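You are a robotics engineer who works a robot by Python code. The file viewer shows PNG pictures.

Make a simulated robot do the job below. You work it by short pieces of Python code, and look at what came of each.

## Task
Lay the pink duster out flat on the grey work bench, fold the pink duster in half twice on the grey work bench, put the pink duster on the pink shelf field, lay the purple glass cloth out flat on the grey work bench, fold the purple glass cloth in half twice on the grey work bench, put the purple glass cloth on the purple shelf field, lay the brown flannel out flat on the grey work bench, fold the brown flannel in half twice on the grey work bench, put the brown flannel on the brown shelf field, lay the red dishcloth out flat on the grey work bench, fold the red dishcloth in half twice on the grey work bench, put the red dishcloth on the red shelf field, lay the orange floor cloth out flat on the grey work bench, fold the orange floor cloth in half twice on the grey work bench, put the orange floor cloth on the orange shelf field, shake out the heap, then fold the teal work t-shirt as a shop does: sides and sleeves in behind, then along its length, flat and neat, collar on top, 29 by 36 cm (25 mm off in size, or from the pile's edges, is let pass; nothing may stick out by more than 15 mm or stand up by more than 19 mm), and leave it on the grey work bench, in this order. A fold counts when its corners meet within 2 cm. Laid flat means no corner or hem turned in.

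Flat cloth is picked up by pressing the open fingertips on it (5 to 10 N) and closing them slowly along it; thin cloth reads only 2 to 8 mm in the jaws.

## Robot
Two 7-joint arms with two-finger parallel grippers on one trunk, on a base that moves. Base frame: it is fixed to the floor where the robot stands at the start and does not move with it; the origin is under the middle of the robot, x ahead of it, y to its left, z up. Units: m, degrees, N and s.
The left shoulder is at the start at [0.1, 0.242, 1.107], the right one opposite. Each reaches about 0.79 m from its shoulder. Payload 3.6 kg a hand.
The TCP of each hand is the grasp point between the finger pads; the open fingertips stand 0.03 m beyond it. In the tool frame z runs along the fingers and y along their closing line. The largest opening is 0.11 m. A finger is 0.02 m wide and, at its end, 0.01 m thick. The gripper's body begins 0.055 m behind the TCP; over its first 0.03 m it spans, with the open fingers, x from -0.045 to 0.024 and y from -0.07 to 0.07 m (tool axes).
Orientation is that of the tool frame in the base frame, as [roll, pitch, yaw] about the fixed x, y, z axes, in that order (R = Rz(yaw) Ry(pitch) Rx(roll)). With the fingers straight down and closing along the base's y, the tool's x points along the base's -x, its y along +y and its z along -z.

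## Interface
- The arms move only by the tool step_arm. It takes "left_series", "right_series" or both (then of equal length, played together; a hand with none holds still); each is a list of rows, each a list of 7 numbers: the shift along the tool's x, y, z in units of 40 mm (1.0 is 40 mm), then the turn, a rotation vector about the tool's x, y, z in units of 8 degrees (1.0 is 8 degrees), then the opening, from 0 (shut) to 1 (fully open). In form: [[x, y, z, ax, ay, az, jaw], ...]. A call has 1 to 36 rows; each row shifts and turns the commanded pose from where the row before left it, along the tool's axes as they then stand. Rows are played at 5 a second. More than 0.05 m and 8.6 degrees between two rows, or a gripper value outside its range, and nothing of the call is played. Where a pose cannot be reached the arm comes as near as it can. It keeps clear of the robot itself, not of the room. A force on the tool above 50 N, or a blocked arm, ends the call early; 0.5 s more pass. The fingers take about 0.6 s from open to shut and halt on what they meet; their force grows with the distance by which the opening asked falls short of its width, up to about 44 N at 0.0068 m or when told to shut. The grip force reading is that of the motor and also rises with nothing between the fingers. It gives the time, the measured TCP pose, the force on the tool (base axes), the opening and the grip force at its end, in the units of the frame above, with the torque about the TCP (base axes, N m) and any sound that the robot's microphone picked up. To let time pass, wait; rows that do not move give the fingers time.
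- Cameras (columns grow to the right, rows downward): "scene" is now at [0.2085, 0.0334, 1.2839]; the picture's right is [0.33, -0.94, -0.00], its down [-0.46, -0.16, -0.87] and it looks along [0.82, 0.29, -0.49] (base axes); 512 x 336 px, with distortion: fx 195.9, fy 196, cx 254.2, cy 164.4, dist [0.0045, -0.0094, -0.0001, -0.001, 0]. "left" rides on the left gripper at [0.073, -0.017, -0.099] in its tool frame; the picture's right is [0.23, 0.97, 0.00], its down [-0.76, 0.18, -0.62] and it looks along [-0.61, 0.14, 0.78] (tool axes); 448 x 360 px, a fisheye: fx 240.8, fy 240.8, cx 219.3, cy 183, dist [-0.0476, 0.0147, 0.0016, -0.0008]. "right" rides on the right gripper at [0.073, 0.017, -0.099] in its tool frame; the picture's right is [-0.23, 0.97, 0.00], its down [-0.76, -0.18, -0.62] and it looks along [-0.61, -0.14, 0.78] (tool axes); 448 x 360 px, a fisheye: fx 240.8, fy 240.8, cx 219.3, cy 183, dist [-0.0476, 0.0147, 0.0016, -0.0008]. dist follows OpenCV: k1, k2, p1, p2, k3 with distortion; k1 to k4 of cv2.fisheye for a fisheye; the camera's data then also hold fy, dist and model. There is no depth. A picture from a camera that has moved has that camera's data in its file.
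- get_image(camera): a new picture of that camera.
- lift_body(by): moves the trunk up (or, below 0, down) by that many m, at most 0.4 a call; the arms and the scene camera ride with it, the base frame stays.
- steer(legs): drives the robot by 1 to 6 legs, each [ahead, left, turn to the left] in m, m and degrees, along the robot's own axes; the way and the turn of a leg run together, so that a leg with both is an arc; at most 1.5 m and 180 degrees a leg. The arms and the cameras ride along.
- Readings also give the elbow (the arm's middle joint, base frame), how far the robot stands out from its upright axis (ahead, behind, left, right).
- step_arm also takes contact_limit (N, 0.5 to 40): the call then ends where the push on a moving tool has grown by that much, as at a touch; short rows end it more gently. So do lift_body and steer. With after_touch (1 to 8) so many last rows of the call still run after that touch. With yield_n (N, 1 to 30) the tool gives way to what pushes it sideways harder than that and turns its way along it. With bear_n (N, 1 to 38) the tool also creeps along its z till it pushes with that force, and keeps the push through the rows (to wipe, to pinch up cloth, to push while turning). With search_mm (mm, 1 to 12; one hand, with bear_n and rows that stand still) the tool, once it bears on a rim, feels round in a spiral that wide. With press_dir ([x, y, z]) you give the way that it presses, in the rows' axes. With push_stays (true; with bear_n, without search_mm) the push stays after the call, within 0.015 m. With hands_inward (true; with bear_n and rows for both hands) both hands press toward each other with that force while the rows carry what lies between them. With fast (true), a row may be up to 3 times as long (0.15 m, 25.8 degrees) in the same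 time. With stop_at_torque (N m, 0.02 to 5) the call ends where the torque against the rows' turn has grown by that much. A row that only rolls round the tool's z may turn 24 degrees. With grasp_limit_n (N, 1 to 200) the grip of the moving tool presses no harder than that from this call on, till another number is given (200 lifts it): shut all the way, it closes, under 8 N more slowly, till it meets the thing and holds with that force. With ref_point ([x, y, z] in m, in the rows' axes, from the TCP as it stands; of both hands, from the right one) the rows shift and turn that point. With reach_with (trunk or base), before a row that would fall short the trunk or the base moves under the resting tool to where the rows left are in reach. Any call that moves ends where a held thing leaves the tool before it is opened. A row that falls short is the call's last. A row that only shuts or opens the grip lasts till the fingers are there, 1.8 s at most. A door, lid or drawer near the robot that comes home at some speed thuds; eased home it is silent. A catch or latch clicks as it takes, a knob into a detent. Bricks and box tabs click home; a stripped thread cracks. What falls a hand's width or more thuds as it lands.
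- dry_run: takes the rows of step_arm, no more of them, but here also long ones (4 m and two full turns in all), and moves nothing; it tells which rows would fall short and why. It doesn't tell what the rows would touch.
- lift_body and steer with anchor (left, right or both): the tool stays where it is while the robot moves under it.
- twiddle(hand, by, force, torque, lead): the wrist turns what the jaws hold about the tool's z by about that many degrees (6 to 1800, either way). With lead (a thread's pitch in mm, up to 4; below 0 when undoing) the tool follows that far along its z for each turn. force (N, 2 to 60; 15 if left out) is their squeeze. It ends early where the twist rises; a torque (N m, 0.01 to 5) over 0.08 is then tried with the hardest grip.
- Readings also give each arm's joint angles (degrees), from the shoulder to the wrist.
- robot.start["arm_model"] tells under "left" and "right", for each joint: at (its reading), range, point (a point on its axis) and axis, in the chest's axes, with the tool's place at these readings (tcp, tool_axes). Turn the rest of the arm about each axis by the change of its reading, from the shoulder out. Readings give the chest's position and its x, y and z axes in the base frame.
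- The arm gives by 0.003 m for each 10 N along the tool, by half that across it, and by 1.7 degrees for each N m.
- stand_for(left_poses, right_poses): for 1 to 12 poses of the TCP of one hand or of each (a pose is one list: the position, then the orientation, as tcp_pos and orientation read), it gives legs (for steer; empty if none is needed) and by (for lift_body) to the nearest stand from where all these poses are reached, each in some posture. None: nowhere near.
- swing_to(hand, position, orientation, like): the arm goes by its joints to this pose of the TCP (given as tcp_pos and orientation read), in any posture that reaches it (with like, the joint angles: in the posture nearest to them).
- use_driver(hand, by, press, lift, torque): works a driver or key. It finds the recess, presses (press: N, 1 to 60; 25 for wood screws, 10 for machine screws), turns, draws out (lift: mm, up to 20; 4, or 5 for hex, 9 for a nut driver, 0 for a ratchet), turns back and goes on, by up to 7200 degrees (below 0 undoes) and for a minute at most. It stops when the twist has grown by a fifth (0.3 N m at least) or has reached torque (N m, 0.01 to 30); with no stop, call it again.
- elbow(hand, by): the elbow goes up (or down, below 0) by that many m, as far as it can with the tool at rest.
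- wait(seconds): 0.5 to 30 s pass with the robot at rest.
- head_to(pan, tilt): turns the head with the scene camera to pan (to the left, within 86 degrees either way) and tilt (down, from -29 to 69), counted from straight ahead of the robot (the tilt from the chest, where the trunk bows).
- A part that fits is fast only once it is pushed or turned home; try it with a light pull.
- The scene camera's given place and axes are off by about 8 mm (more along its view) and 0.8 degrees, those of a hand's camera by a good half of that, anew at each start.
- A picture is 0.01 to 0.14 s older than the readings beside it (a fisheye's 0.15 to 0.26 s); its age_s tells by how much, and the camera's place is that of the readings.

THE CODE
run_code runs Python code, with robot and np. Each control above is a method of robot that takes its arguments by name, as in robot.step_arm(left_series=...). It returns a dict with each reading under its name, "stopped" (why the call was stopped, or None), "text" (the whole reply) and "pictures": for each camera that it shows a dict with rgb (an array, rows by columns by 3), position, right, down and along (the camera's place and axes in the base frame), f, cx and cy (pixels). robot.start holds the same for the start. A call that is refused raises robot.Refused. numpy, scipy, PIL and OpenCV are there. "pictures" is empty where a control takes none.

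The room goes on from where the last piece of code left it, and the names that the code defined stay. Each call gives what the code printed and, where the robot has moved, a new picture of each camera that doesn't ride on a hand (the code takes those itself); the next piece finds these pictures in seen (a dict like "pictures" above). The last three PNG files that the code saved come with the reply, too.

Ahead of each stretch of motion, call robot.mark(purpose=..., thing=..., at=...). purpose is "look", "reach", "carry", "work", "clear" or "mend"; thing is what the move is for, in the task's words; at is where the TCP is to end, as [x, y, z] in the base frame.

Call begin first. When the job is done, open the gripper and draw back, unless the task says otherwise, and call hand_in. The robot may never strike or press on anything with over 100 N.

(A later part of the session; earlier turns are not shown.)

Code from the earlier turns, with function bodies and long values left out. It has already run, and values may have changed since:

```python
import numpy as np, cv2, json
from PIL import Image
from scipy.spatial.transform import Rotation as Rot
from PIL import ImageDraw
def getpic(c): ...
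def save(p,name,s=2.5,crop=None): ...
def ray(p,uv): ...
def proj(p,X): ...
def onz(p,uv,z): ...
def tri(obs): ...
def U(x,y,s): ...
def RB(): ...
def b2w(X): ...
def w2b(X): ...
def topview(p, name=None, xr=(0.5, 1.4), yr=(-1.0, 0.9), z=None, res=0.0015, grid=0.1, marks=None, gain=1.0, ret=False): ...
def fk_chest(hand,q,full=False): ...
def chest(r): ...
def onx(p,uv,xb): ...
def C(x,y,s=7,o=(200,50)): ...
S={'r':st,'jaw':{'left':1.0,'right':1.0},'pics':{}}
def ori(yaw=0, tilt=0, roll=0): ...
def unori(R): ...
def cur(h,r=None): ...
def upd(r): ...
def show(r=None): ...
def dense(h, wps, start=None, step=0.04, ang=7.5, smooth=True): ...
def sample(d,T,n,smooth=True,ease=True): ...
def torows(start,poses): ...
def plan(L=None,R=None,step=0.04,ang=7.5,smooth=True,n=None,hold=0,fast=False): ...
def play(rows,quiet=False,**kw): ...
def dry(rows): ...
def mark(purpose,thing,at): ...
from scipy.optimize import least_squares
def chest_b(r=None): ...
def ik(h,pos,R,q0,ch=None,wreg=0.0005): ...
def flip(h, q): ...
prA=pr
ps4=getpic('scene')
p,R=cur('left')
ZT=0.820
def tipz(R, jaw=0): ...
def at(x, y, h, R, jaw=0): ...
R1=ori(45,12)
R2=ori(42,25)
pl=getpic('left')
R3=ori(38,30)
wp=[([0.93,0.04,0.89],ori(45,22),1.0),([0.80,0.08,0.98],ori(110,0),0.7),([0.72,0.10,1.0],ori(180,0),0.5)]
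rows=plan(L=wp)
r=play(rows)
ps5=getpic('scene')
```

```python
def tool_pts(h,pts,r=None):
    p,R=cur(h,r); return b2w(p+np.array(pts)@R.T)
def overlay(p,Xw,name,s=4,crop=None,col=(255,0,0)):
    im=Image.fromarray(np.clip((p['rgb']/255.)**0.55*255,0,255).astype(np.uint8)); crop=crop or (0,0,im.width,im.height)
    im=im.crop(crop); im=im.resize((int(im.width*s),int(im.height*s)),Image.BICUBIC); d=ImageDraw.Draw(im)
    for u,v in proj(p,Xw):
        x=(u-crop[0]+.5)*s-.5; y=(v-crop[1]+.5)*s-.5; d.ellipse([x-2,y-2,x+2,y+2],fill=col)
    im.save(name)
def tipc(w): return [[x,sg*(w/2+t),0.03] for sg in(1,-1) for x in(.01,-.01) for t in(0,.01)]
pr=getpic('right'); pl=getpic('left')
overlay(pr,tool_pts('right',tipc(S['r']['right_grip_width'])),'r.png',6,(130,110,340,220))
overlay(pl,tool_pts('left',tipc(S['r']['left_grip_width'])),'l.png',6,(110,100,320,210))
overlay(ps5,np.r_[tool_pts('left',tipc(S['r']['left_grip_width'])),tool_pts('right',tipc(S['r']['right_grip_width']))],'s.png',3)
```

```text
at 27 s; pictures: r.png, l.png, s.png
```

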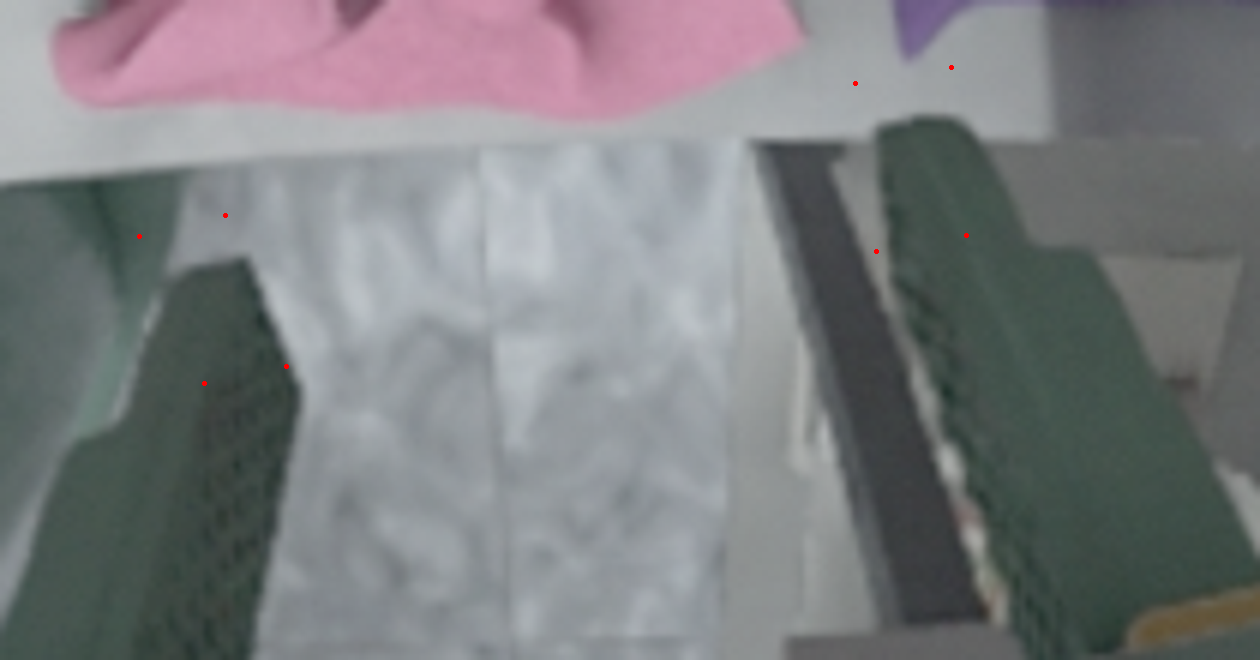

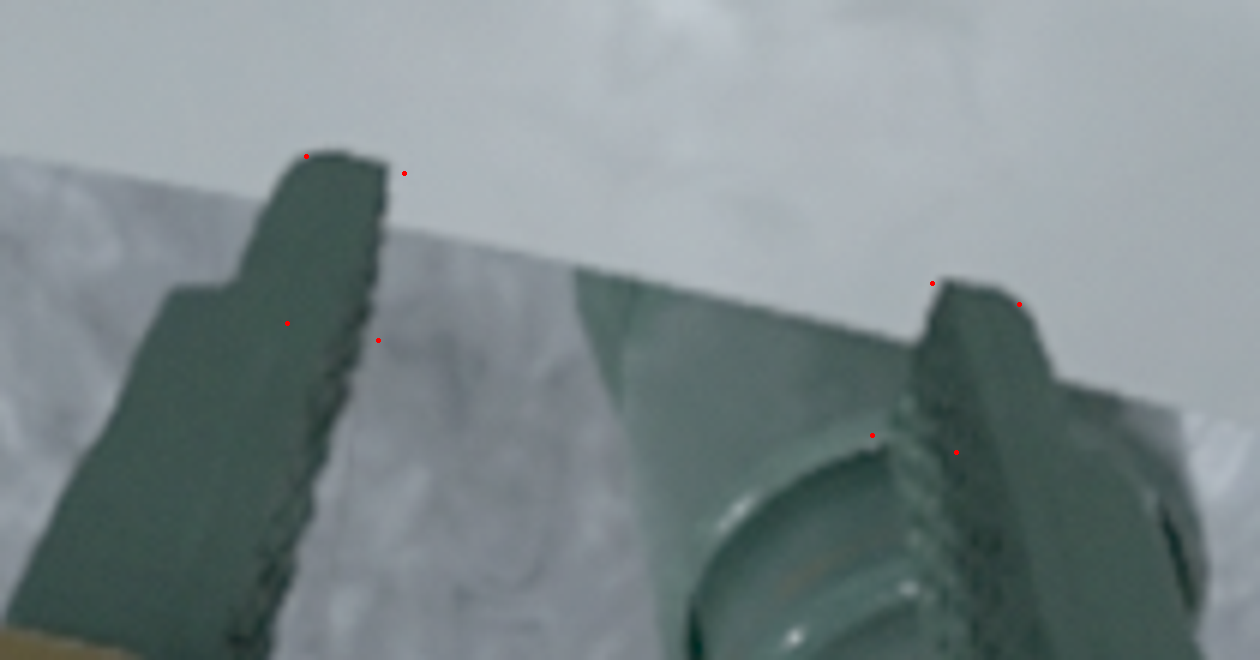

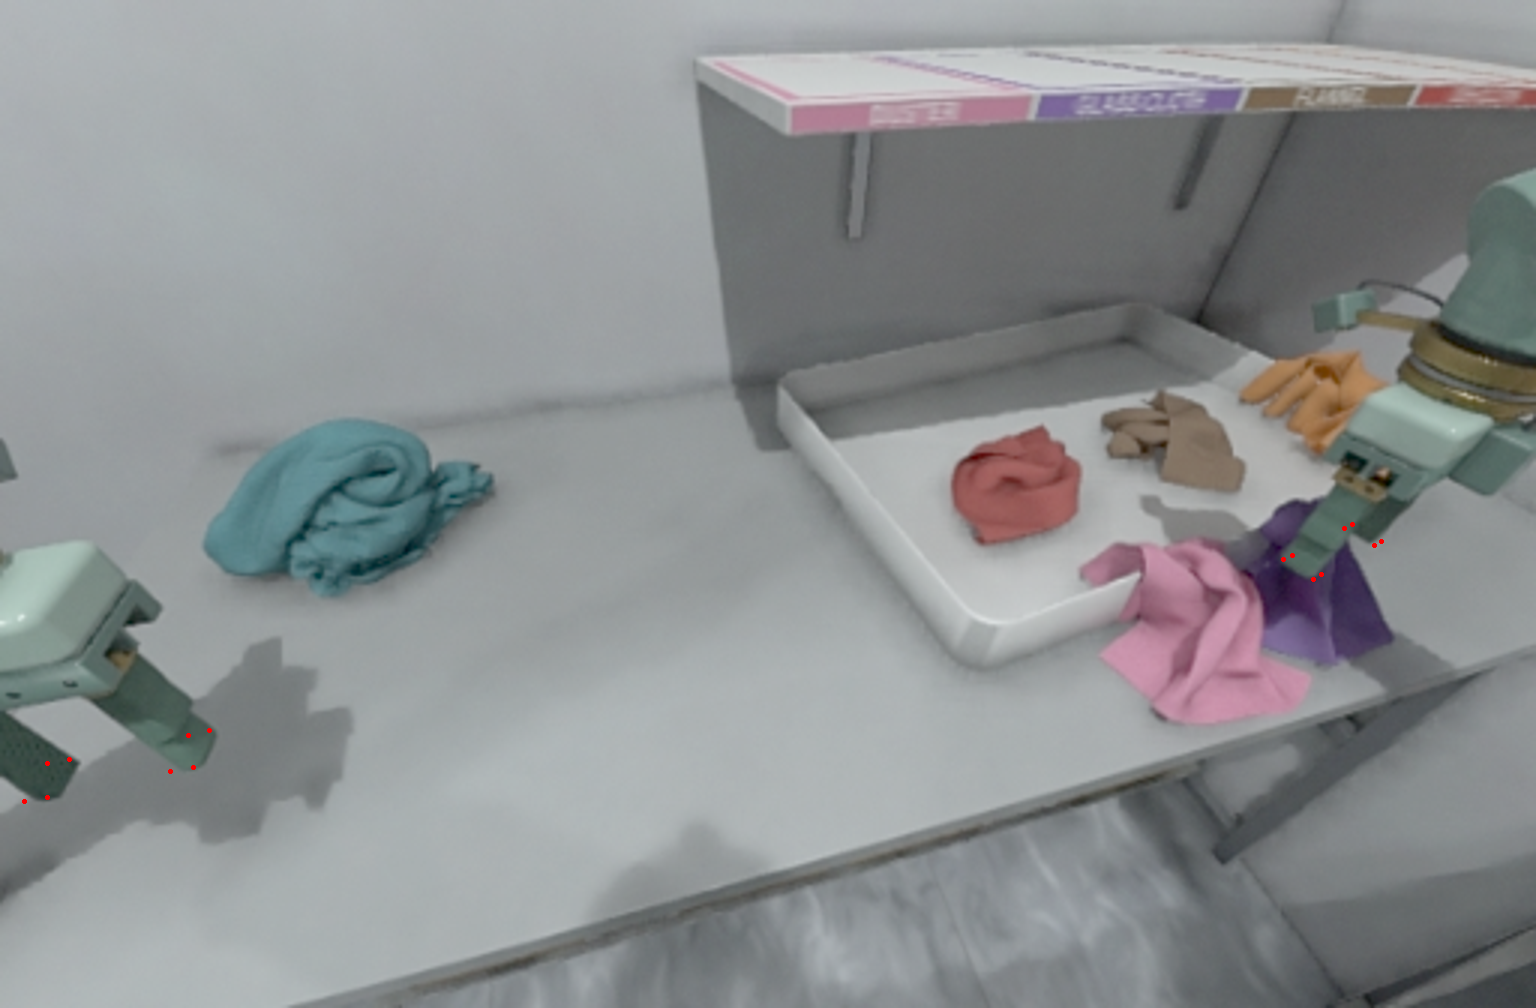

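```python
CAL={c:np.zeros(6) for c in('scene','left','right')}
def raw(p): return p.get('raw',p)
def fix(p,cam=None,v=None):
    cam=cam or p['cam']; q=raw(p); v=CAL[cam] if v is None else v
    R=np.stack([q['right'],q['down'],q['along']],1); u,_,vt=np.linalg.svd(R); R=u@vt
    Rn=R@Rot.from_rotvec(v[3:]).as_matrix()
    o=dict(q); o.update(position=q['position']+R@v[:3],right=Rn[:,0],down=Rn[:,1],along=Rn[:,2],raw=q,cam=cam); return o
def getpic(c,n=1):
    ps_=[robot.get_image(camera=c)['pictures'][c] for i in range(n)]
    p=dict(ps_[-1])
    if n>1: p['rgb']=np.mean([x['rgb'] for x in ps_],0).round().astype(np.uint8)
    return fix(p,c)
KN=[];SH=[]
wR=S['r']['right_grip_width']; wL=S['r']['left_grip_width']
def addtip(cam,p,uv,h,pt,sig=0.7): KN.append((cam,raw(p),np.array(uv),tool_pts(h,[pt])[0],sig))
addtip('right',pr,C(246,259,6,(130,110)),'right',[.01,-wR/2,.03]); addtip('right',pr,C(877,130,6,(130,110)),'right',[.01,wR/2,.03]); addtip('right',pr,C(301,400,6,(130,110)),'right',[-.01,-wR/2,.03],1.5)
addtip('right',pr,U(355,403,2.5),'right',[.01,-.055,.03],1.2); addtip('right',pr,U(774,315,2.5),'right',[.01,.055,.03],1); addtip('right',pr,U(377,452,2.5),'right',[-.01,-.055,.03],1.5)
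addtip('left',pl,C(389,164,6,(110,100)),'left',[.01,-wL/2,.03]); addtip('left',pl,C(941,279,6,(110,100)),'left',[.01,wL/2,.03])
addtip('left',pl,U(262,240,2),'left',[.01,-.055,.03],1); addtip('left',pl,U(611,313,2),'left',[.01,.055,.03],1); addtip('left',pl,U(591,358,2),'left',[-.01,.055,.03],1.5)
SH.append(([('scene',raw(ps4),C(215,548,8,(340,150))),('right',raw(prA),U(325,183,2.5))],ZT+0.002))
SH.append(([('scene',raw(ps4),C(783,603,8,(340,150))),('right',raw(prA),U(660,291,2.5))],ZT+0.002))
ps5b=getpic('scene',4)
overlay(ps5b,tool_pts('left',tipc(wL)),'a.png',12,(0,215,90,280))
overlay(ps5b,tool_pts('right',tipc(wR)),'b.png',12,(410,150,490,210))
print(proj(ps5b,tool_pts('left',tipc(wL))).round(1),np.array(tipc(wL)),proj(ps5b,tool_pts('right',tipc(wR))).round(1))
```

```text
[[ 62.4 244.8]
 [ 69.6 243.3]
 [ 56.6 257. ]
 [ 64.1 255.4]
 [ 22.8 252.8]
 [ 15.6 254.2]
 [ 15.4 265.4]
 [  7.9 266.9]] [[ 0.01    0.0274  0.03  ]
 [ 0.01    0.0374  0.03  ]
 [-0.01    0.0274  0.03  ]
 [-0.01    0.0374  0.03  ]
 [ 0.01   -0.0274  0.03  ]
 [ 0.01   -0.0374  0.03  ]
 [-0.01   -0.0274  0.03  ]
 [-0.01   -0.0374  0.03  ]] [[447.9 175.8]
 [450.4 174.5]
 [457.8 181.5]
 [460.3 180.1]
 [430.4 184.8]
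 [427.5 186.3]
 [440.3 191.1]
 [437.5 192.7]]
at 27 s; pictures: a.png, b.png
```

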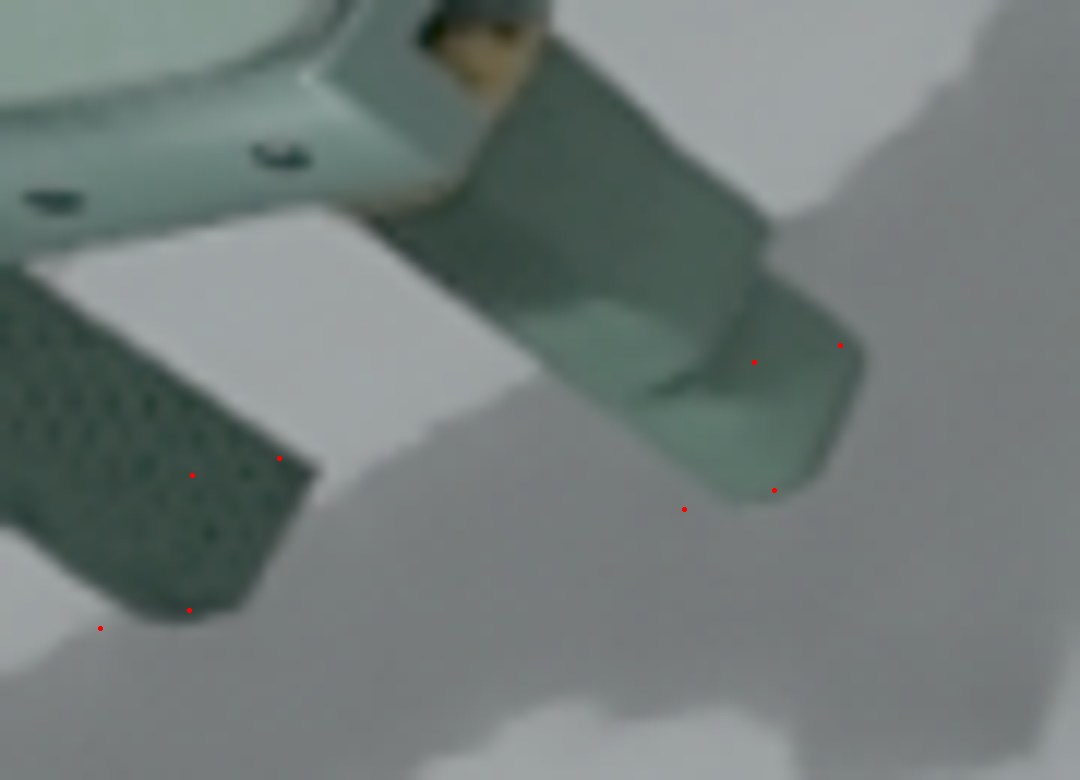

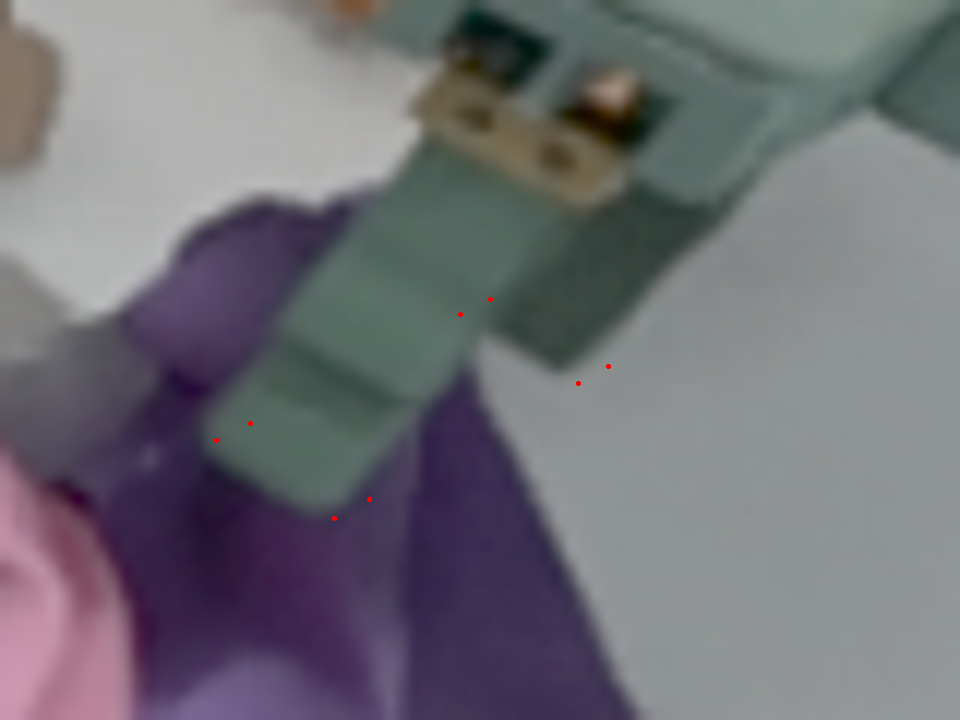

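```python
addtip('scene',ps5b,C(322,470,12,(0,215)),'left',[.01,-wL/2,.03]); addtip('scene',ps5b,C(240,612,12,(0,215)),'left',[-.01,-wL/2,.03],1); addtip('scene',ps5b,C(728,508,12,(0,215)),'left',[-.01,wL/2,.03],1)
addtip('scene',ps5b,C(562,376,12,(410,150)),'right',[-.01,wR/2,.03]); addtip('scene',ps5b,C(200,438,12,(410,150)),'right',[.01,-wR/2-.01,.03],1);addtip('scene',ps5b,C(316,518,12,(410,150)),'right',[-.01,-wR/2-.01,.03],1)
cams=['scene','left','right']
def calib(verbose=True):
    X0=[]
    for obs,z in SH:
        c,p,uv=obs[-1]; X0.append(onz(fix(p,c),uv,z if z else ZT+0.05)[0] if z else tri([(fix(p,c),uv) for c,p,uv in obs])[0])
    def f(v):
        V={c:v[6*i:6*i+6] for i,c in enumerate(cams)}; res=[]
        for c in cams:
            s=np.array([.006,.006,.009,.011,.011,.011])*(1 if c=='scene' else .6); res+=list(V[c]/s)
        for c,p,uv,X,sig in KN: res+=list((proj(fix(p,c,V[c]),X)[0]-uv)/sig)
        for k,(obs,z) in enumerate(SH):
            X=v[18+3*k:21+3*k]
            if z: res.append((X[2]-z)/0.001)
            for c,p,uv in obs: res+=list((proj(fix(p,c,V[c]),X)[0]-np.array(uv))/(0.7 if c=='scene' else 1.3))
        return np.array(res)
    s=least_squares(f,np.r_[np.concatenate([CAL[c] for c in cams]),np.concatenate(X0)],x_scale=0.01,loss='soft_l1',f_scale=2)
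    for i,c in enumerate(cams):
        CAL[c]=s.x[6*i:6*i+6]
        if verbose: print(c,(CAL[c][:3]*1000).round(1),np.degrees(CAL[c][3:]).round(2))
    if verbose: print(s.fun[18:].round(1)); print(w2b(s.x[18:].reshape(-1,3)).round(4))
calib()
prA=fix(prA,'right')
print(w2b(onz(prA,[U(325,183,2.5),U(660,291,2.5),U(610,215,2.5),U(575,324,2.5),U(370,270,2.5)],ZT+.002)).round(4))
```

```text
scene [ 1.2 -1.7 -4.1] [-0.08 -0.13  0.29]
left [ 0.3 -0.2  4.8] [-0.01 -0.06  0.02]
right [-2.  -3.9 -1.9] [ 0.14 -0.06 -0.1 ]
[ 0.6 -0.5 -0.8  0.1  0.7  0.6 -1.1 -0.9  0.2  0.   0.7  1.7  1.1  0.2
 -0.4 -0.2 -0.8 -0.1  0.4 -0.4 -1.   0.8  0.3 -0.5 -0.2  0.3 -0.3  0.4
 -0.1 -0.  -0.  -0.3  0.1 -0.6 -0.4  1.  -0.3 -0.9 -0.2  0.5 -0.8  1.
  0.7 -0.1]
[[ 0.7185 -0.5454  0.8216]
 [ 0.6501 -0.7011  0.8225]]
[[ 0.7181 -0.547   0.822 ]
 [ 0.6498 -0.7001  0.822 ]
 [ 0.6888 -0.6764  0.822 ]
 [ 0.6333 -0.6584  0.822 ]
 [ 0.6708 -0.5615  0.822 ]]
at 27 s; pictures: none, as the robot has not moved
```

```python
def tipmarks(h):
    w=S['r'][h+'_grip_width']; return w2b(tool_pts(h,tipc(w)))
def look(h,name,c=None,half=0.08,res=0.0002,z=None,gain=1.2,grid=0.02):
    p=getpic(h); c=cur(h)[0] if c is None else c
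    topview(p,name,xr=(c[0]-half,c[0]+half),yr=(c[1]-half,c[1]+half),res=res,grid=grid,gain=gain,z=ZT+0.002 if z is None else z,marks=tipmarks(h))
    return p
B=np.array([0.650,-0.7005]); bis=np.array([0.315,0.949])
Rg=ori(-198.4); c=B+0.011*bis
mark('reach','pink duster',at(*c,0,Rg))
r=play(plan(R=[(at(*c,0.05,Rg),Rg,0.034/0.11),(at(*c,0.010,Rg),Rg,0.034/0.11)],step=0.03))
pr=look('right','tr.png'); save(pr,'r.png',2.5)
```

```text
t 28.6 stopped: None
  left [0.7196 0.0998 0.9983] [179.9  -0.   -0.2] F [-0.2 -0.4 -0.3] w 0.0548 g 0.1 q [97, 58, -65, 124, -134, 139, 14]
  right [ 0.6506 -0.6879  0.8587] [1.617e+02 2.000e-01 1.000e-01] F [-0.1  0.2  0.8] w 0.0336 g 0.1 q [117, 102, -111, 111, -127, 102, -4]
  base [ 0.299 -0.154] -0.1 chest [ 0.381 -0.154  1.104] bow 13.4 trunk [-0.22, 0.543]
at 29 s; pictures: scene, tr.png, r.png
```

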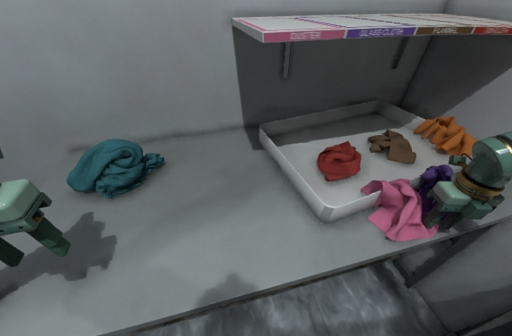

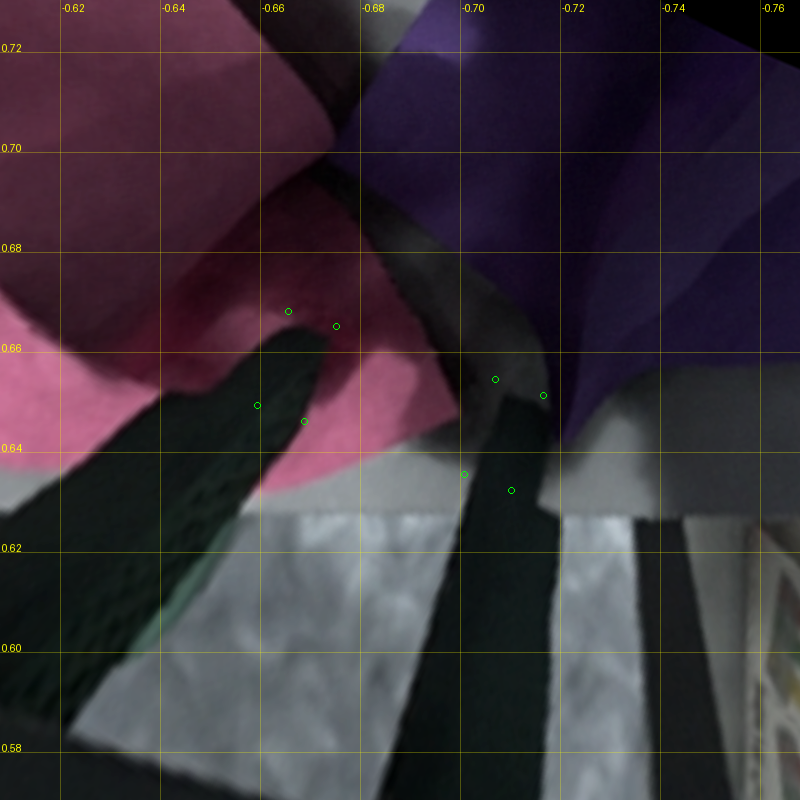

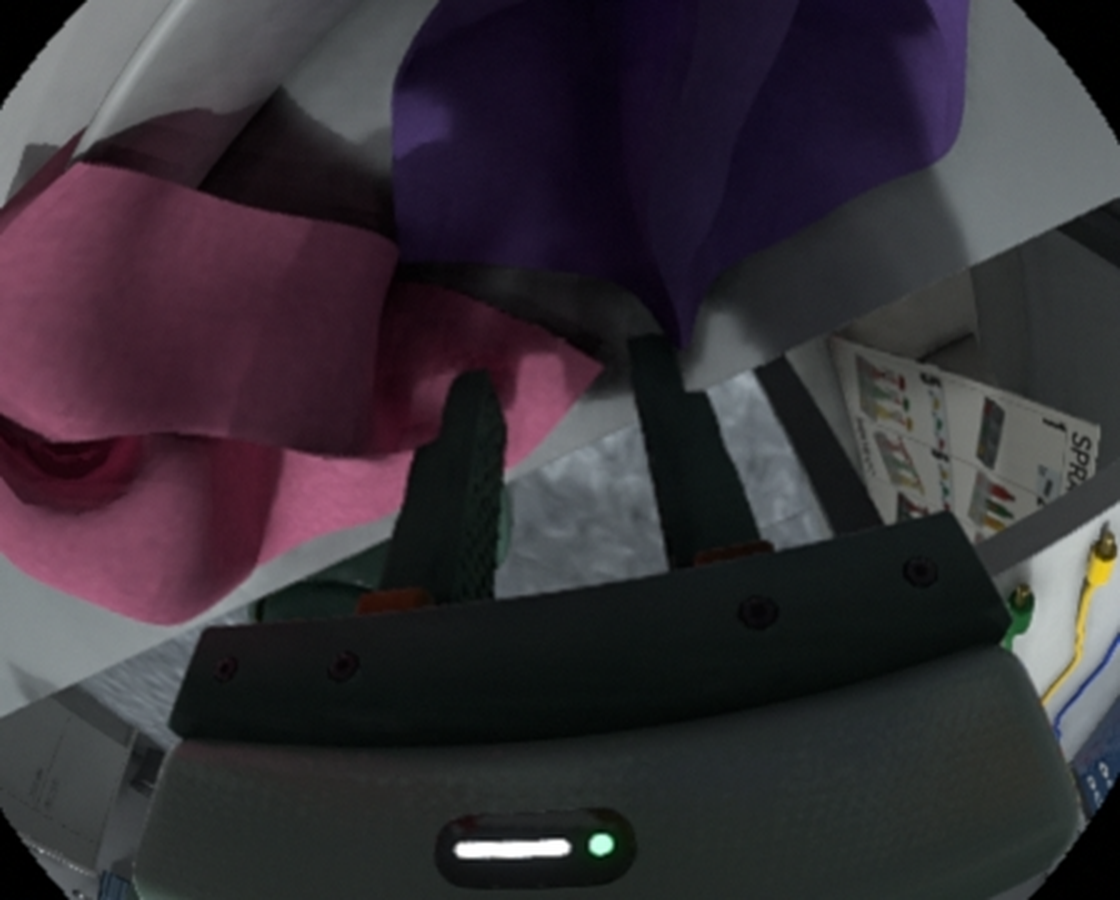

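```python
def close_rows(h,shift=None,per=0.005,pre=3,post=2):
    j=S['jaw'][h]; n=max(3,int(round(j*0.11/per)))
    R=cur(h)[1]; d=np.zeros(3) if shift is None else R.T@np.array(shift)/n/0.04
    return [[0,0,0,0,0,0,j]]*pre+[[*map(float,d),0,0,0,float(j*(1-(i+1)/n))] for i in range(n)]+[[0,0,0,0,0,0,0.0]]*post
mark('work','pink duster',at(*c,0,Rg))
r=play(plan(R=[(at(*c,0.0015,Rg),Rg,None)],step=0.005),quiet=True); show()
r=play({'right':close_rows('right')},bear_n=6); print(r['text'][:300])
pr=getpic('right'); save(pr,'r.png',5,(130,60,330,230))
```

```text
t 29.3 stopped: None
  left [0.7197 0.0999 0.9983] [179.9  -0.   -0.2] F [-0.1 -0.3 -0.2] w 0.0548 g 0.0 q [97, 58, -65, 124, -134, 139, 14]
  right [ 0.6556 -0.6913  0.8511] [161.6  -0.3  -0. ] F [-0.9  0.3  0.8] w 0.0336 g 0.1 q [117, 102, -112, 110, -126, 99, -3]
  base [ 0.299 -0.154] -0.1 chest [ 0.381 -0.154  1.104] bow 13.4 trunk [-0.22, 0.543]
t 32.1 stopped: None
  left [0.7196 0.1001 0.9982] [179.9  -0.   -0.2] F [-0.3 -0.8  0.2] w 0.0548 g 0.0 q [97, 58, -65, 124, -134, 139, 14]
  right [ 0.6551 -0.6914  0.8508] [161.3  -0.5  -0.3] F [0.6 0.  6.4] w 0.0014 g 44.5 q [116, 102, -112, 110, -126, 98, -3]
  base [ 0.299 -0.154] -0.1 chest [ 0.381 -0.154  1.104] bow 13.4 trunk [-0.22, 0.543]
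clock: 32.1
left_tcp_pos: [0.4831, 0.5426, 0.9982]
left_orientation: [-179.8, 0.0, 40.3]
left_force: [0.3, -0.8, 0.2]
left_mean force: [0.03, -0.04, 0.05]
left_wrist_torque: [0.0, -0.02, 0.01]
left_grip_width: 0.0548
left_finger_force: 0.0
left_joint angles: [97.4, 58.4, -64.7, 124.5, -134.3, 139.2,
at 32 s; pictures: scene, r.png
```

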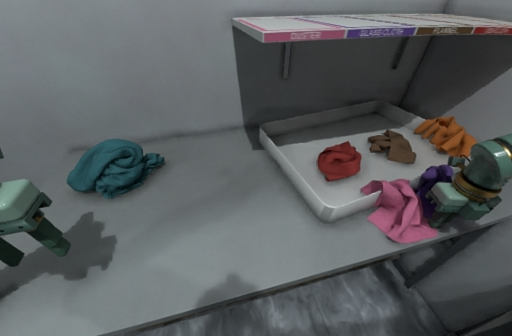

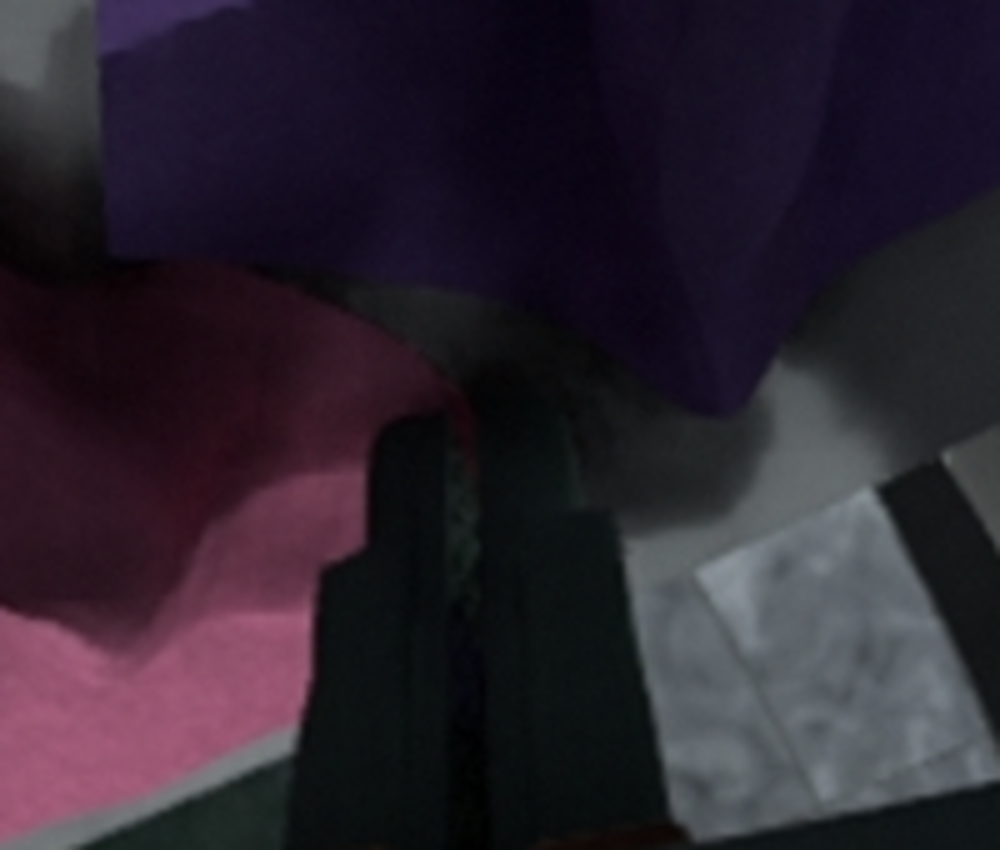

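```python
S['cmd']={}
def cmd(h): return S['cmd'].get(h) or cur(h)
def o2(yaw,lx=0,ly=0):
    # heading yaw, then the fingers lean toward +x by lx and toward +y by ly (bench axes)
    return Rot.from_rotvec(np.radians([ly,-lx,0])).as_matrix()@ori(yaw)
def plan(L=None,R=None,step=0.04,ang=7.5,smooth=True,n=None,hold=0,fast=False):
    W={h:w for h,w in(('left',L),('right',R)) if w}
    D={h:dense(h,w,start=cmd(h),step=step,ang=ang) for h,w in W.items()}
    Ts={h:D[h][0] for h in D}
    if len(D)==2 and len(Ts['left'])==len(Ts['right']):
        T=np.r_[0,np.cumsum(np.maximum(np.diff(Ts['left']),np.diff(Ts['right'])))]; Ts={h:T for h in D}
    n=n or max(1,int(np.ceil(max(T[-1] for T in Ts.values()))))
    k=3 if fast else 1
    while True:
        rows={h:torows(cmd(h),sample(D[h],Ts[h],n,smooth)) for h in D}
        a=np.concatenate([np.array(v) for v in rows.values()])
        if np.linalg.norm(a[:,:3],axis=1).max()<1.24*k and np.linalg.norm(a[:,3:6],axis=1).max()<1.07*k: break
        n+=1
    for h in rows: rows[h]+=[[0,0,0,0,0,0,rows[h][-1][6]]]*hold
    return rows
def advance(pose,rows):
    p,R=pose
    for r in rows: p=p+R@np.array(r[:3])*0.04; R=R@Rot.from_rotvec(np.radians(np.array(r[3:6])*8)).as_matrix()
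    return p,R
def play(rows,quiet=False,**kw):
    n=len(next(iter(rows.values()))); k=int(np.ceil(n/36)); m=int(np.ceil(n/k))
    for i in range(0,n,m):
        new={h:advance(cmd(h),v[i:i+m]) for h,v in rows.items()}
        r=upd(robot.step_arm(**{h+'_series':v[i:i+m] for h,v in rows.items()},**kw))
        for h,v in rows.items():
            S['jaw'][h]=v[i:i+m][-1][6]
            err=np.linalg.norm(new[h][0]-cur(h)[0])
            if r['stopped'] or 'bear_n' in kw or 'yield_n' in kw or err>0.012:
                S['cmd'].pop(h,None)
                if err>0.012 and not r['stopped'] and 'bear_n' not in kw: print('  !! off by',h,round(err,4))
            else: S['cmd'][h]=new[h]
        if r['stopped']: break
    if not quiet or r['stopped']: show(r)
    return r
def go(L=None,R=None,quiet=False,step=0.04,ang=7.5,smooth=True,n=None,hold=0,force=False,**kw):
    rows=plan(L,R,step=step,ang=ang,smooth=smooth,n=n,hold=hold,fast=kw.get('fast',False))
    t=dry(rows)
    if 'every row is in reach' not in t:
        print('DRY:',t)
        if not force: raise RuntimeError('not in reach')
    return play(rows,quiet=quiet,**kw)
def body(fn,**kw):
    r=upd(getattr(robot,fn)(**kw))
    if fn not in('head_to','wait'): S['cmd']={}
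    if r['stopped']: print('STOPPED',r['stopped'])
    return r
wp=[([0.655,-0.68,0.95],o2(-198,5),0),([0.66,-0.62,1.12],o2(-195,25),0),([0.68,-0.45,1.21],o2(-190,45),0),([0.72,-0.24,1.21],o2(-180,50,15),0)]
mark('carry','pink duster',wp[-1][0])
r=go(R=wp,hold=3)
ps=getpic('scene',2); save(ps,'s.png',3); pl=getpic('left'); pr=getpic('right'); save(pr,'r.png',2)
```

```text
t 37.1 stopped: None
  left [0.7199 0.0996 0.9979] [179.9  -0.   -0.2] F [-0.4  0.1  0.1] w 0.0548 g 0.1 q [97, 58, -65, 124, -134, 139, 14]
  right [ 0.721  -0.2373  1.2067] [171.2 -49.  -19.6] F [-0.  -0.8 -3.7] w 0.0014 g 44.5 q [130, 34, -63, 130, -141, 123, 53]
  base [ 0.299 -0.154] -0.1 chest [ 0.382 -0.154  1.105] bow 13.3 trunk [-0.218, 0.545]
at 37 s; pictures: scene, s.png, r.png
```

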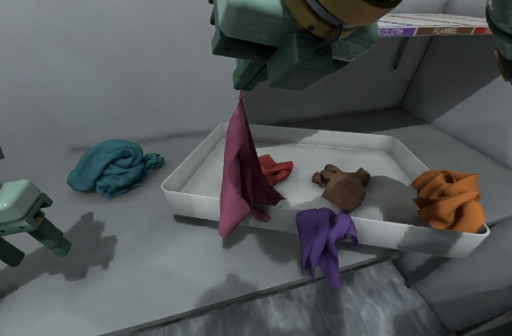

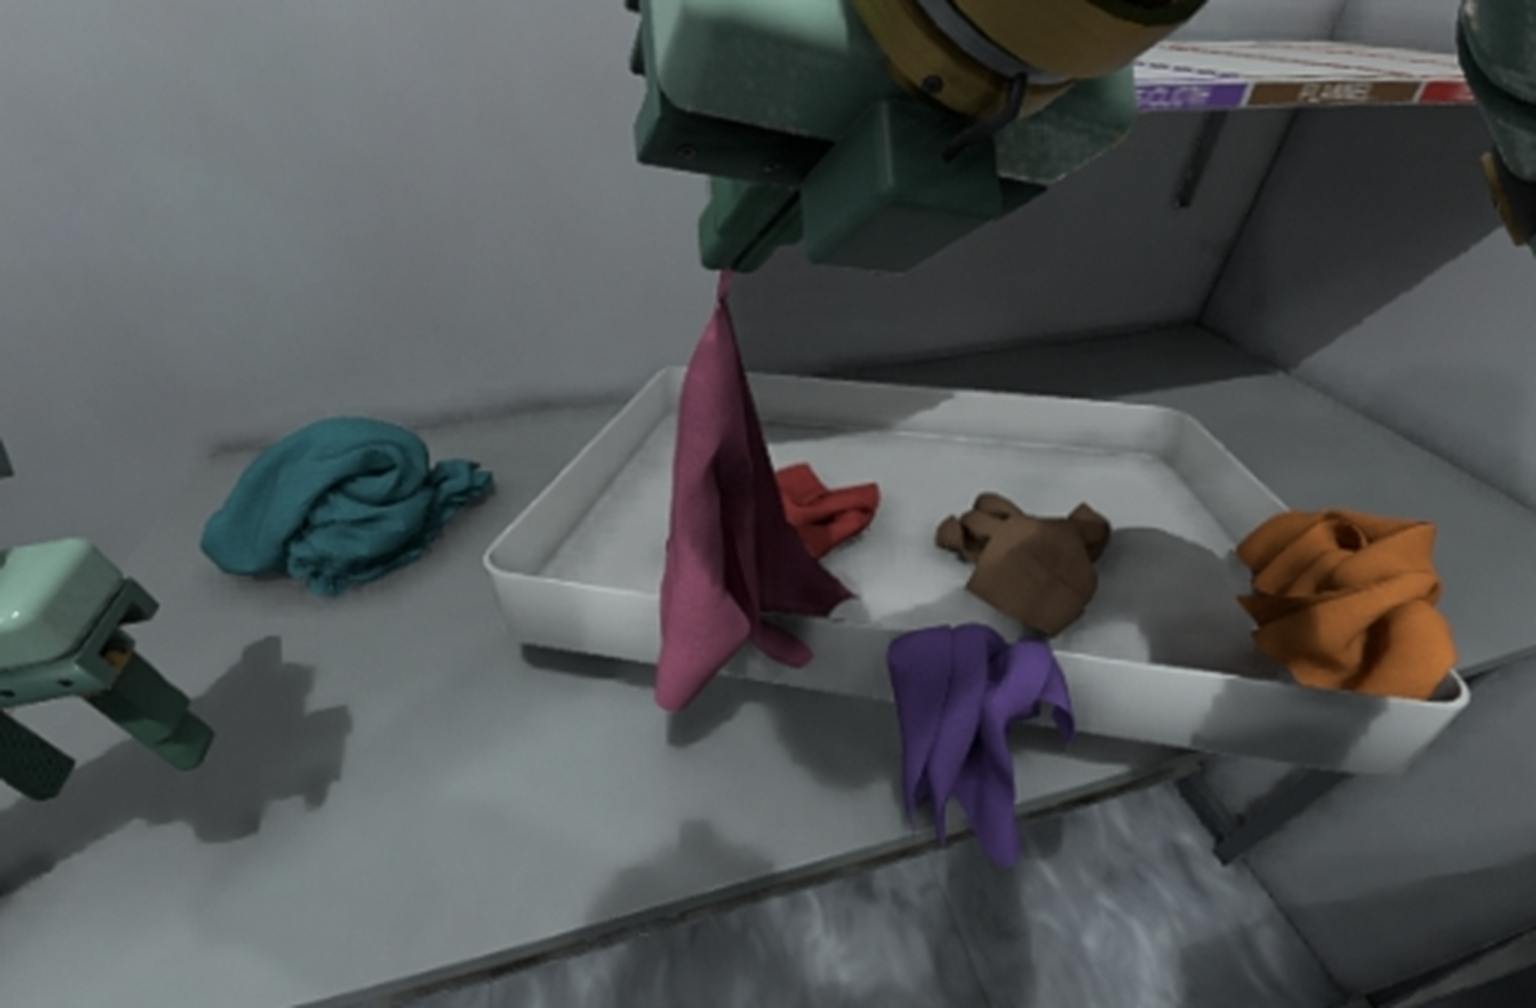

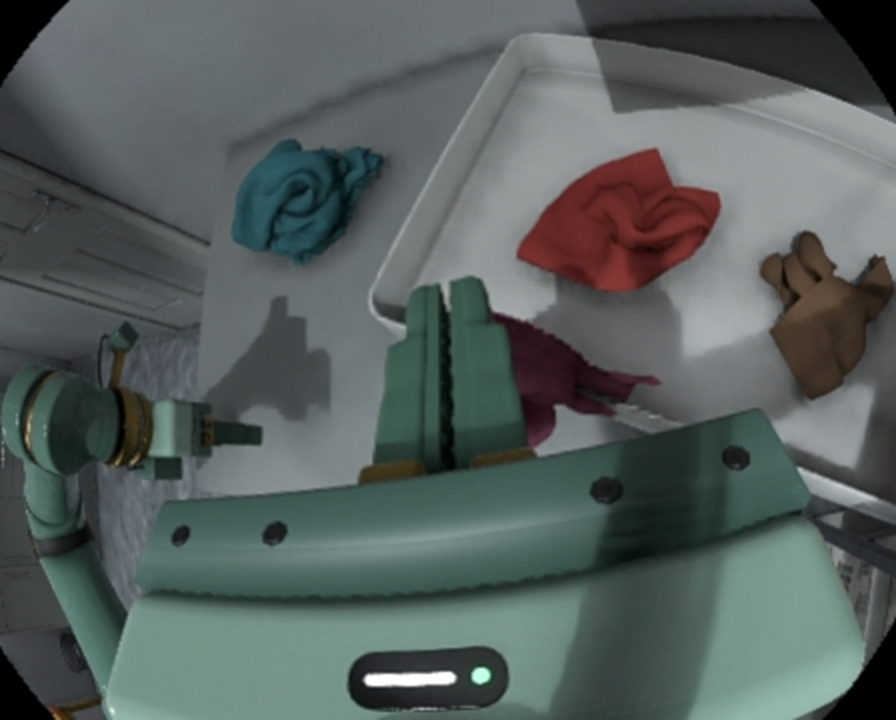

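```python
ps=getpic('scene',4); pr=getpic('right',3)
def gam(a,g=0.6): return np.clip((a/255.)**g*255,0,255).astype(np.uint8)
save(gam(ps['rgb']),'s.png',10,(205,150,320,250)); save(gam(pr['rgb']),'r.png',10,(235,140,355,235))
topview(ps,'t.png',gain=1.3,xr=(0.4,1.35),yr=(-1.1,0.3),res=0.001,z=ZT+0.07)
print(S['r']['text'])
```

```text
clock: 37.1
left_tcp_pos: [0.4837, 0.5424, 0.9979]
left_orientation: [-179.8, 0.0, 40.3]
left_force: [-0.4, -0.2, 0.1]
left_mean force: [0.01, 0.08, -0.16]
left_wrist_torque: [0.0, 0.01, 0.0]
left_grip_width: 0.0548
left_finger_force: 0.1
left_joint angles: [97.1, 58.4, -64.8, 124.5, -134.4, 139.0, 13.7]
left_elbow: [0.2258, 0.6406, 1.0906]
right_tcp_pos: [0.7029, 0.2866, 1.2067]
right_orientation: [-160.4, -49.0, 31.6]
right_force: [0.5, -0.6, -3.7]
right_mean force: [0.02, -0.13, -4.16]
right_wrist_torque: [-0.11, 0.04, -0.06]
right_grip_width: 0.0014
right_finger_force: 44.5
right_joint angles: [129.8, 33.7, -63.1, 129.9, -140.7, 123.3, 52.9]
right_elbow: [0.8446, -0.0016, 1.2348]
right joints allow a turn about the tool's z of: [140.0, -240.0]
trunk travel left (down, up): [-0.218, 0.545]
robot x, y, heading: [0.3273, 0.0761, 40.3]
stands out: [0.523, 0.308, 0.564, 0.465]
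chest position: [0.3909, 0.1302, 1.1049]
chest axes: [[0.7419, 0.6296, -0.2306], [-0.647, 0.7625, 0.0001], [0.1759, 0.1491, 0.9731]]
head pan, tilt: [-14.9, 40.1]
at 37 s; pictures: s.png, r.png, t.png
```

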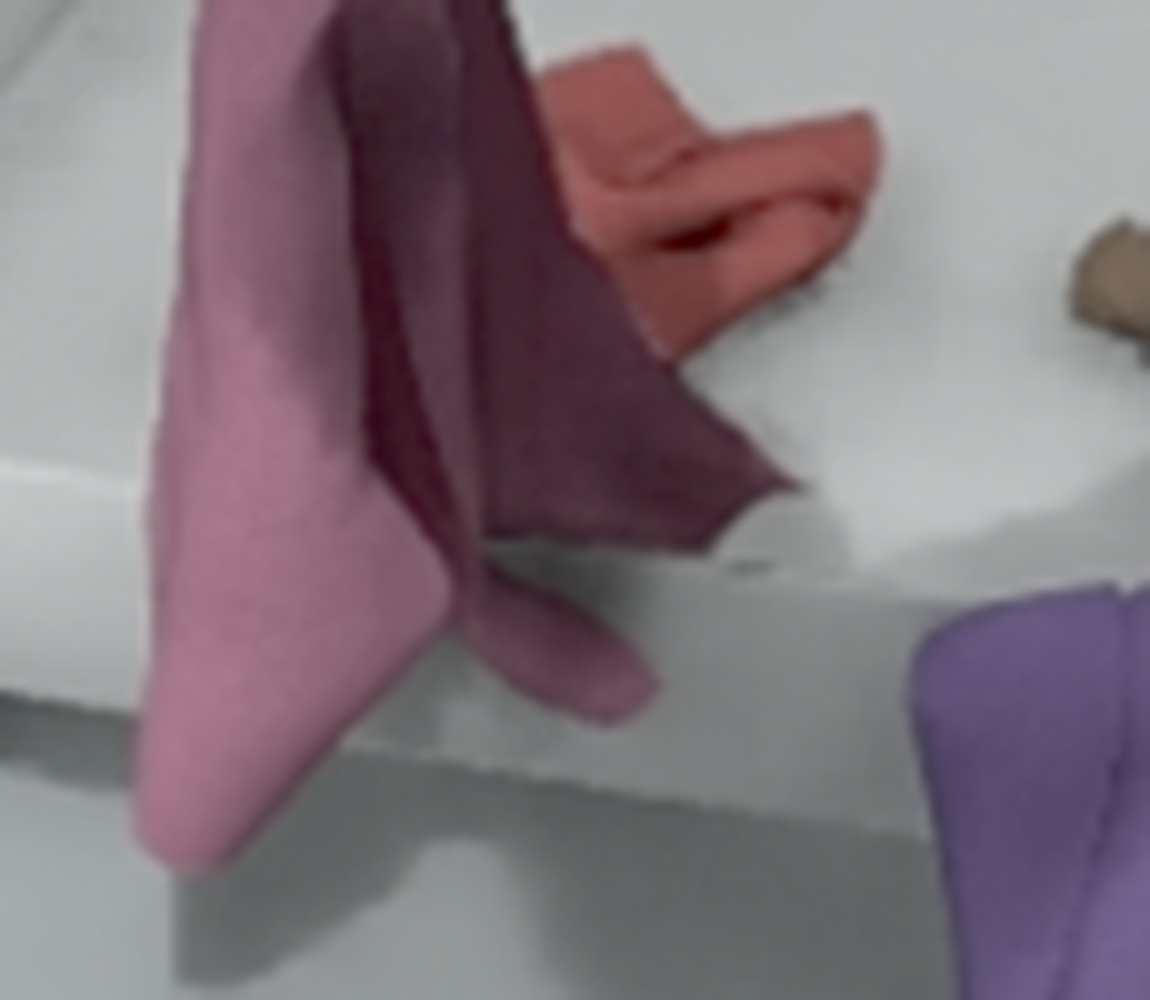

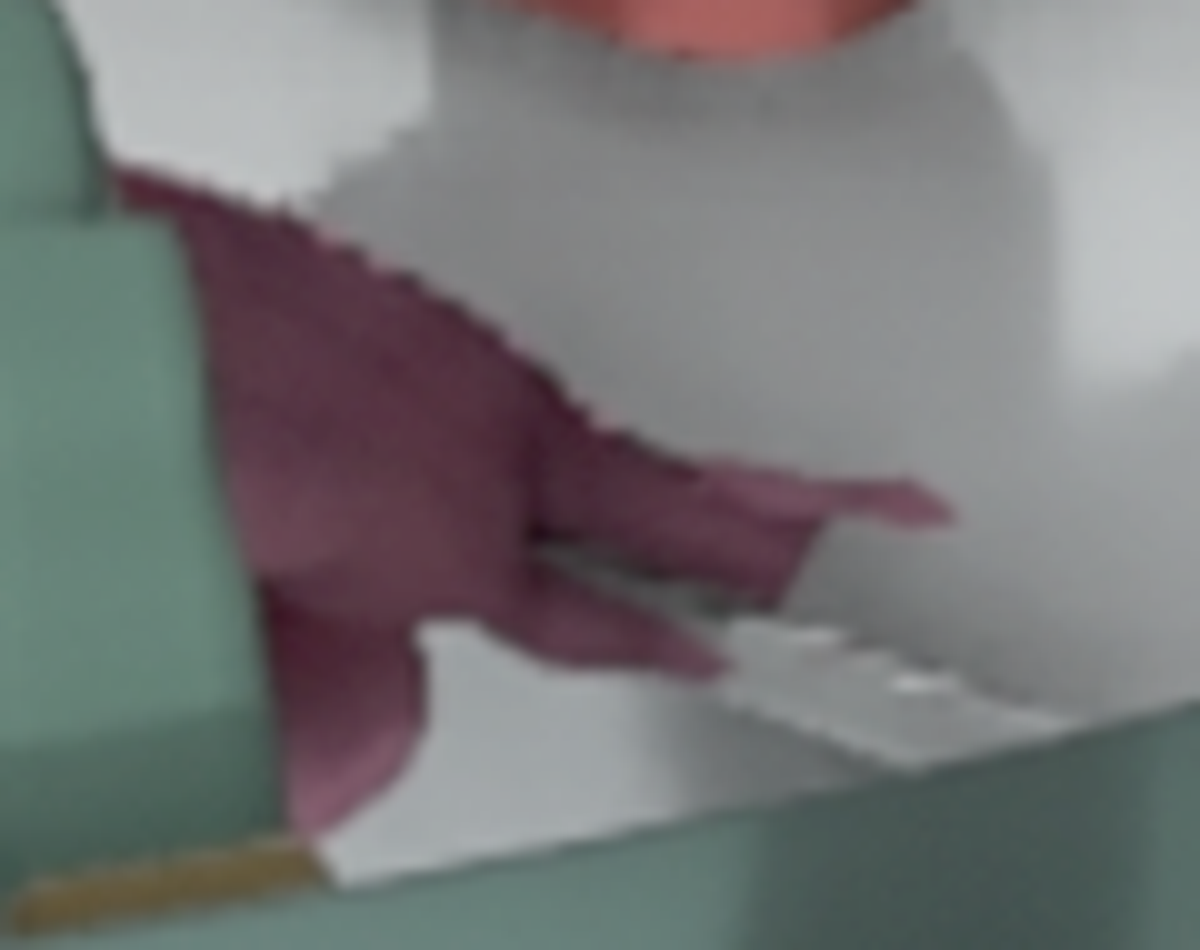

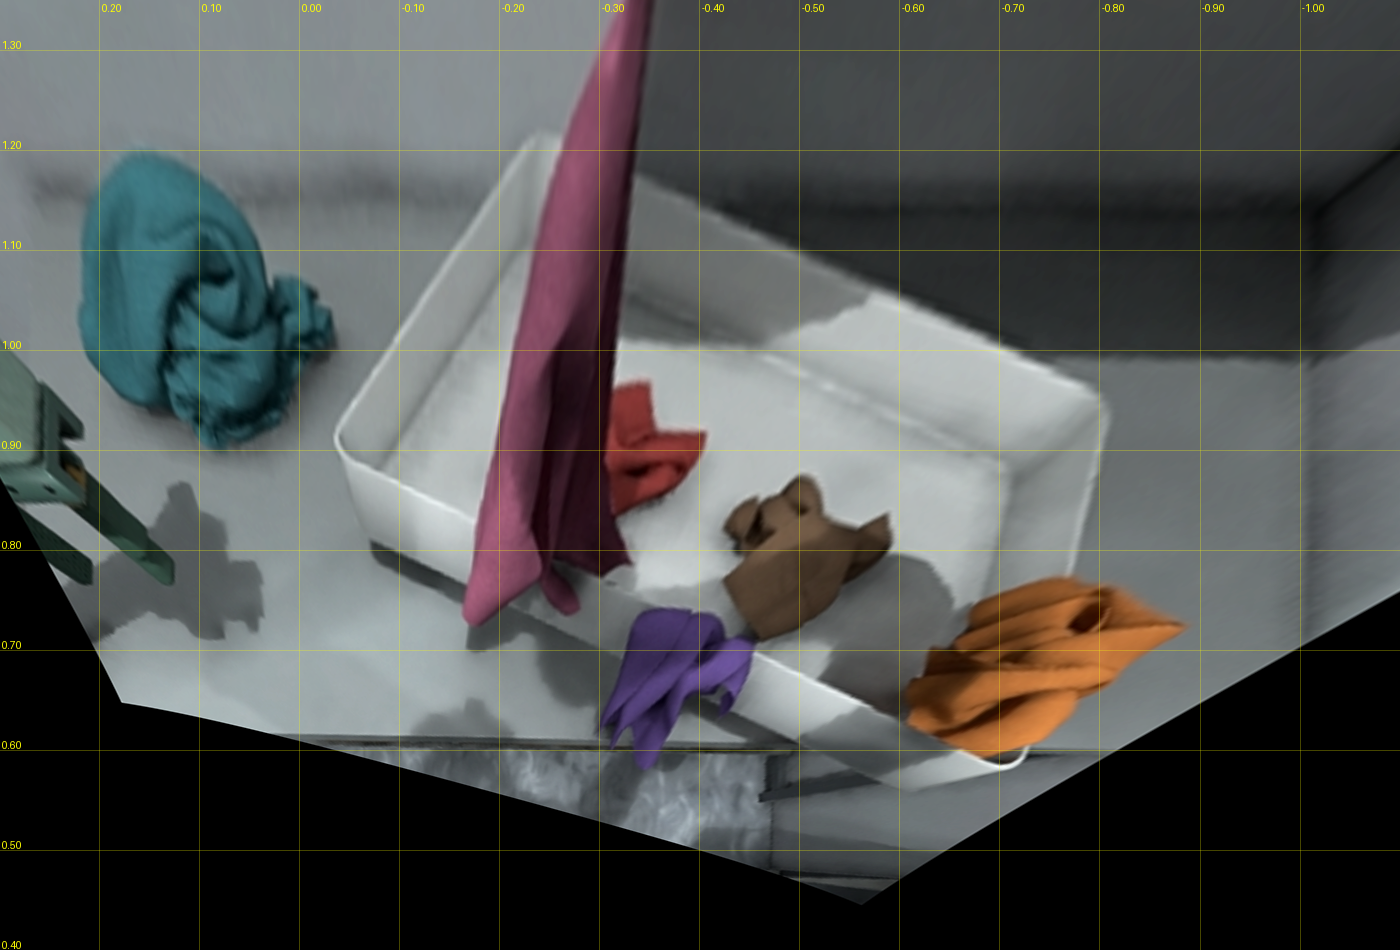

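```python
psTray=fix(ps5b,'scene')
topview(psTray,'t0.png',gain=1.3,xr=(0.55,1.35),yr=(-1.2,-0.1),res=0.001,z=ZT+0.07)
wp=[([0.735,-0.33,1.205],o2(-185,48,8),0),([0.735,-0.47,1.20],o2(-188,45,0),0)]
mark('mend','tray',wp[-1][0])
r=go(R=wp,hold=3,step=0.02); print(r['right_mean force'])
ps=getpic('scene',2); topview(ps,'t.png',gain=1.3,xr=(0.55,1.35),yr=(-1.2,-0.1),res=0.001,z=ZT+0.07); save(ps,'s.png',3)
```

```text
t 40.5 stopped: None
  left [0.7198 0.0995 0.998 ] [179.9  -0.   -0.2] F [ 0.1 -0.2 -0.9] w 0.0548 g 0.2 q [97, 58, -65, 124, -134, 139, 14]
  right [ 0.736  -0.4691  1.1969] [169.2 -44.2  -7.6] F [ 0.5  0.5 -4. ] w 0.0014 g 43.9 q [130, 72, -65, 128, -132, 124, 20]
  base [ 0.299 -0.154] -0.1 chest [ 0.382 -0.154  1.105] bow 13.3 trunk [-0.218, 0.545]
[-0.13, 0.42, -3.62]
at 41 s; pictures: scene, t0.png, t.png, s.png
```

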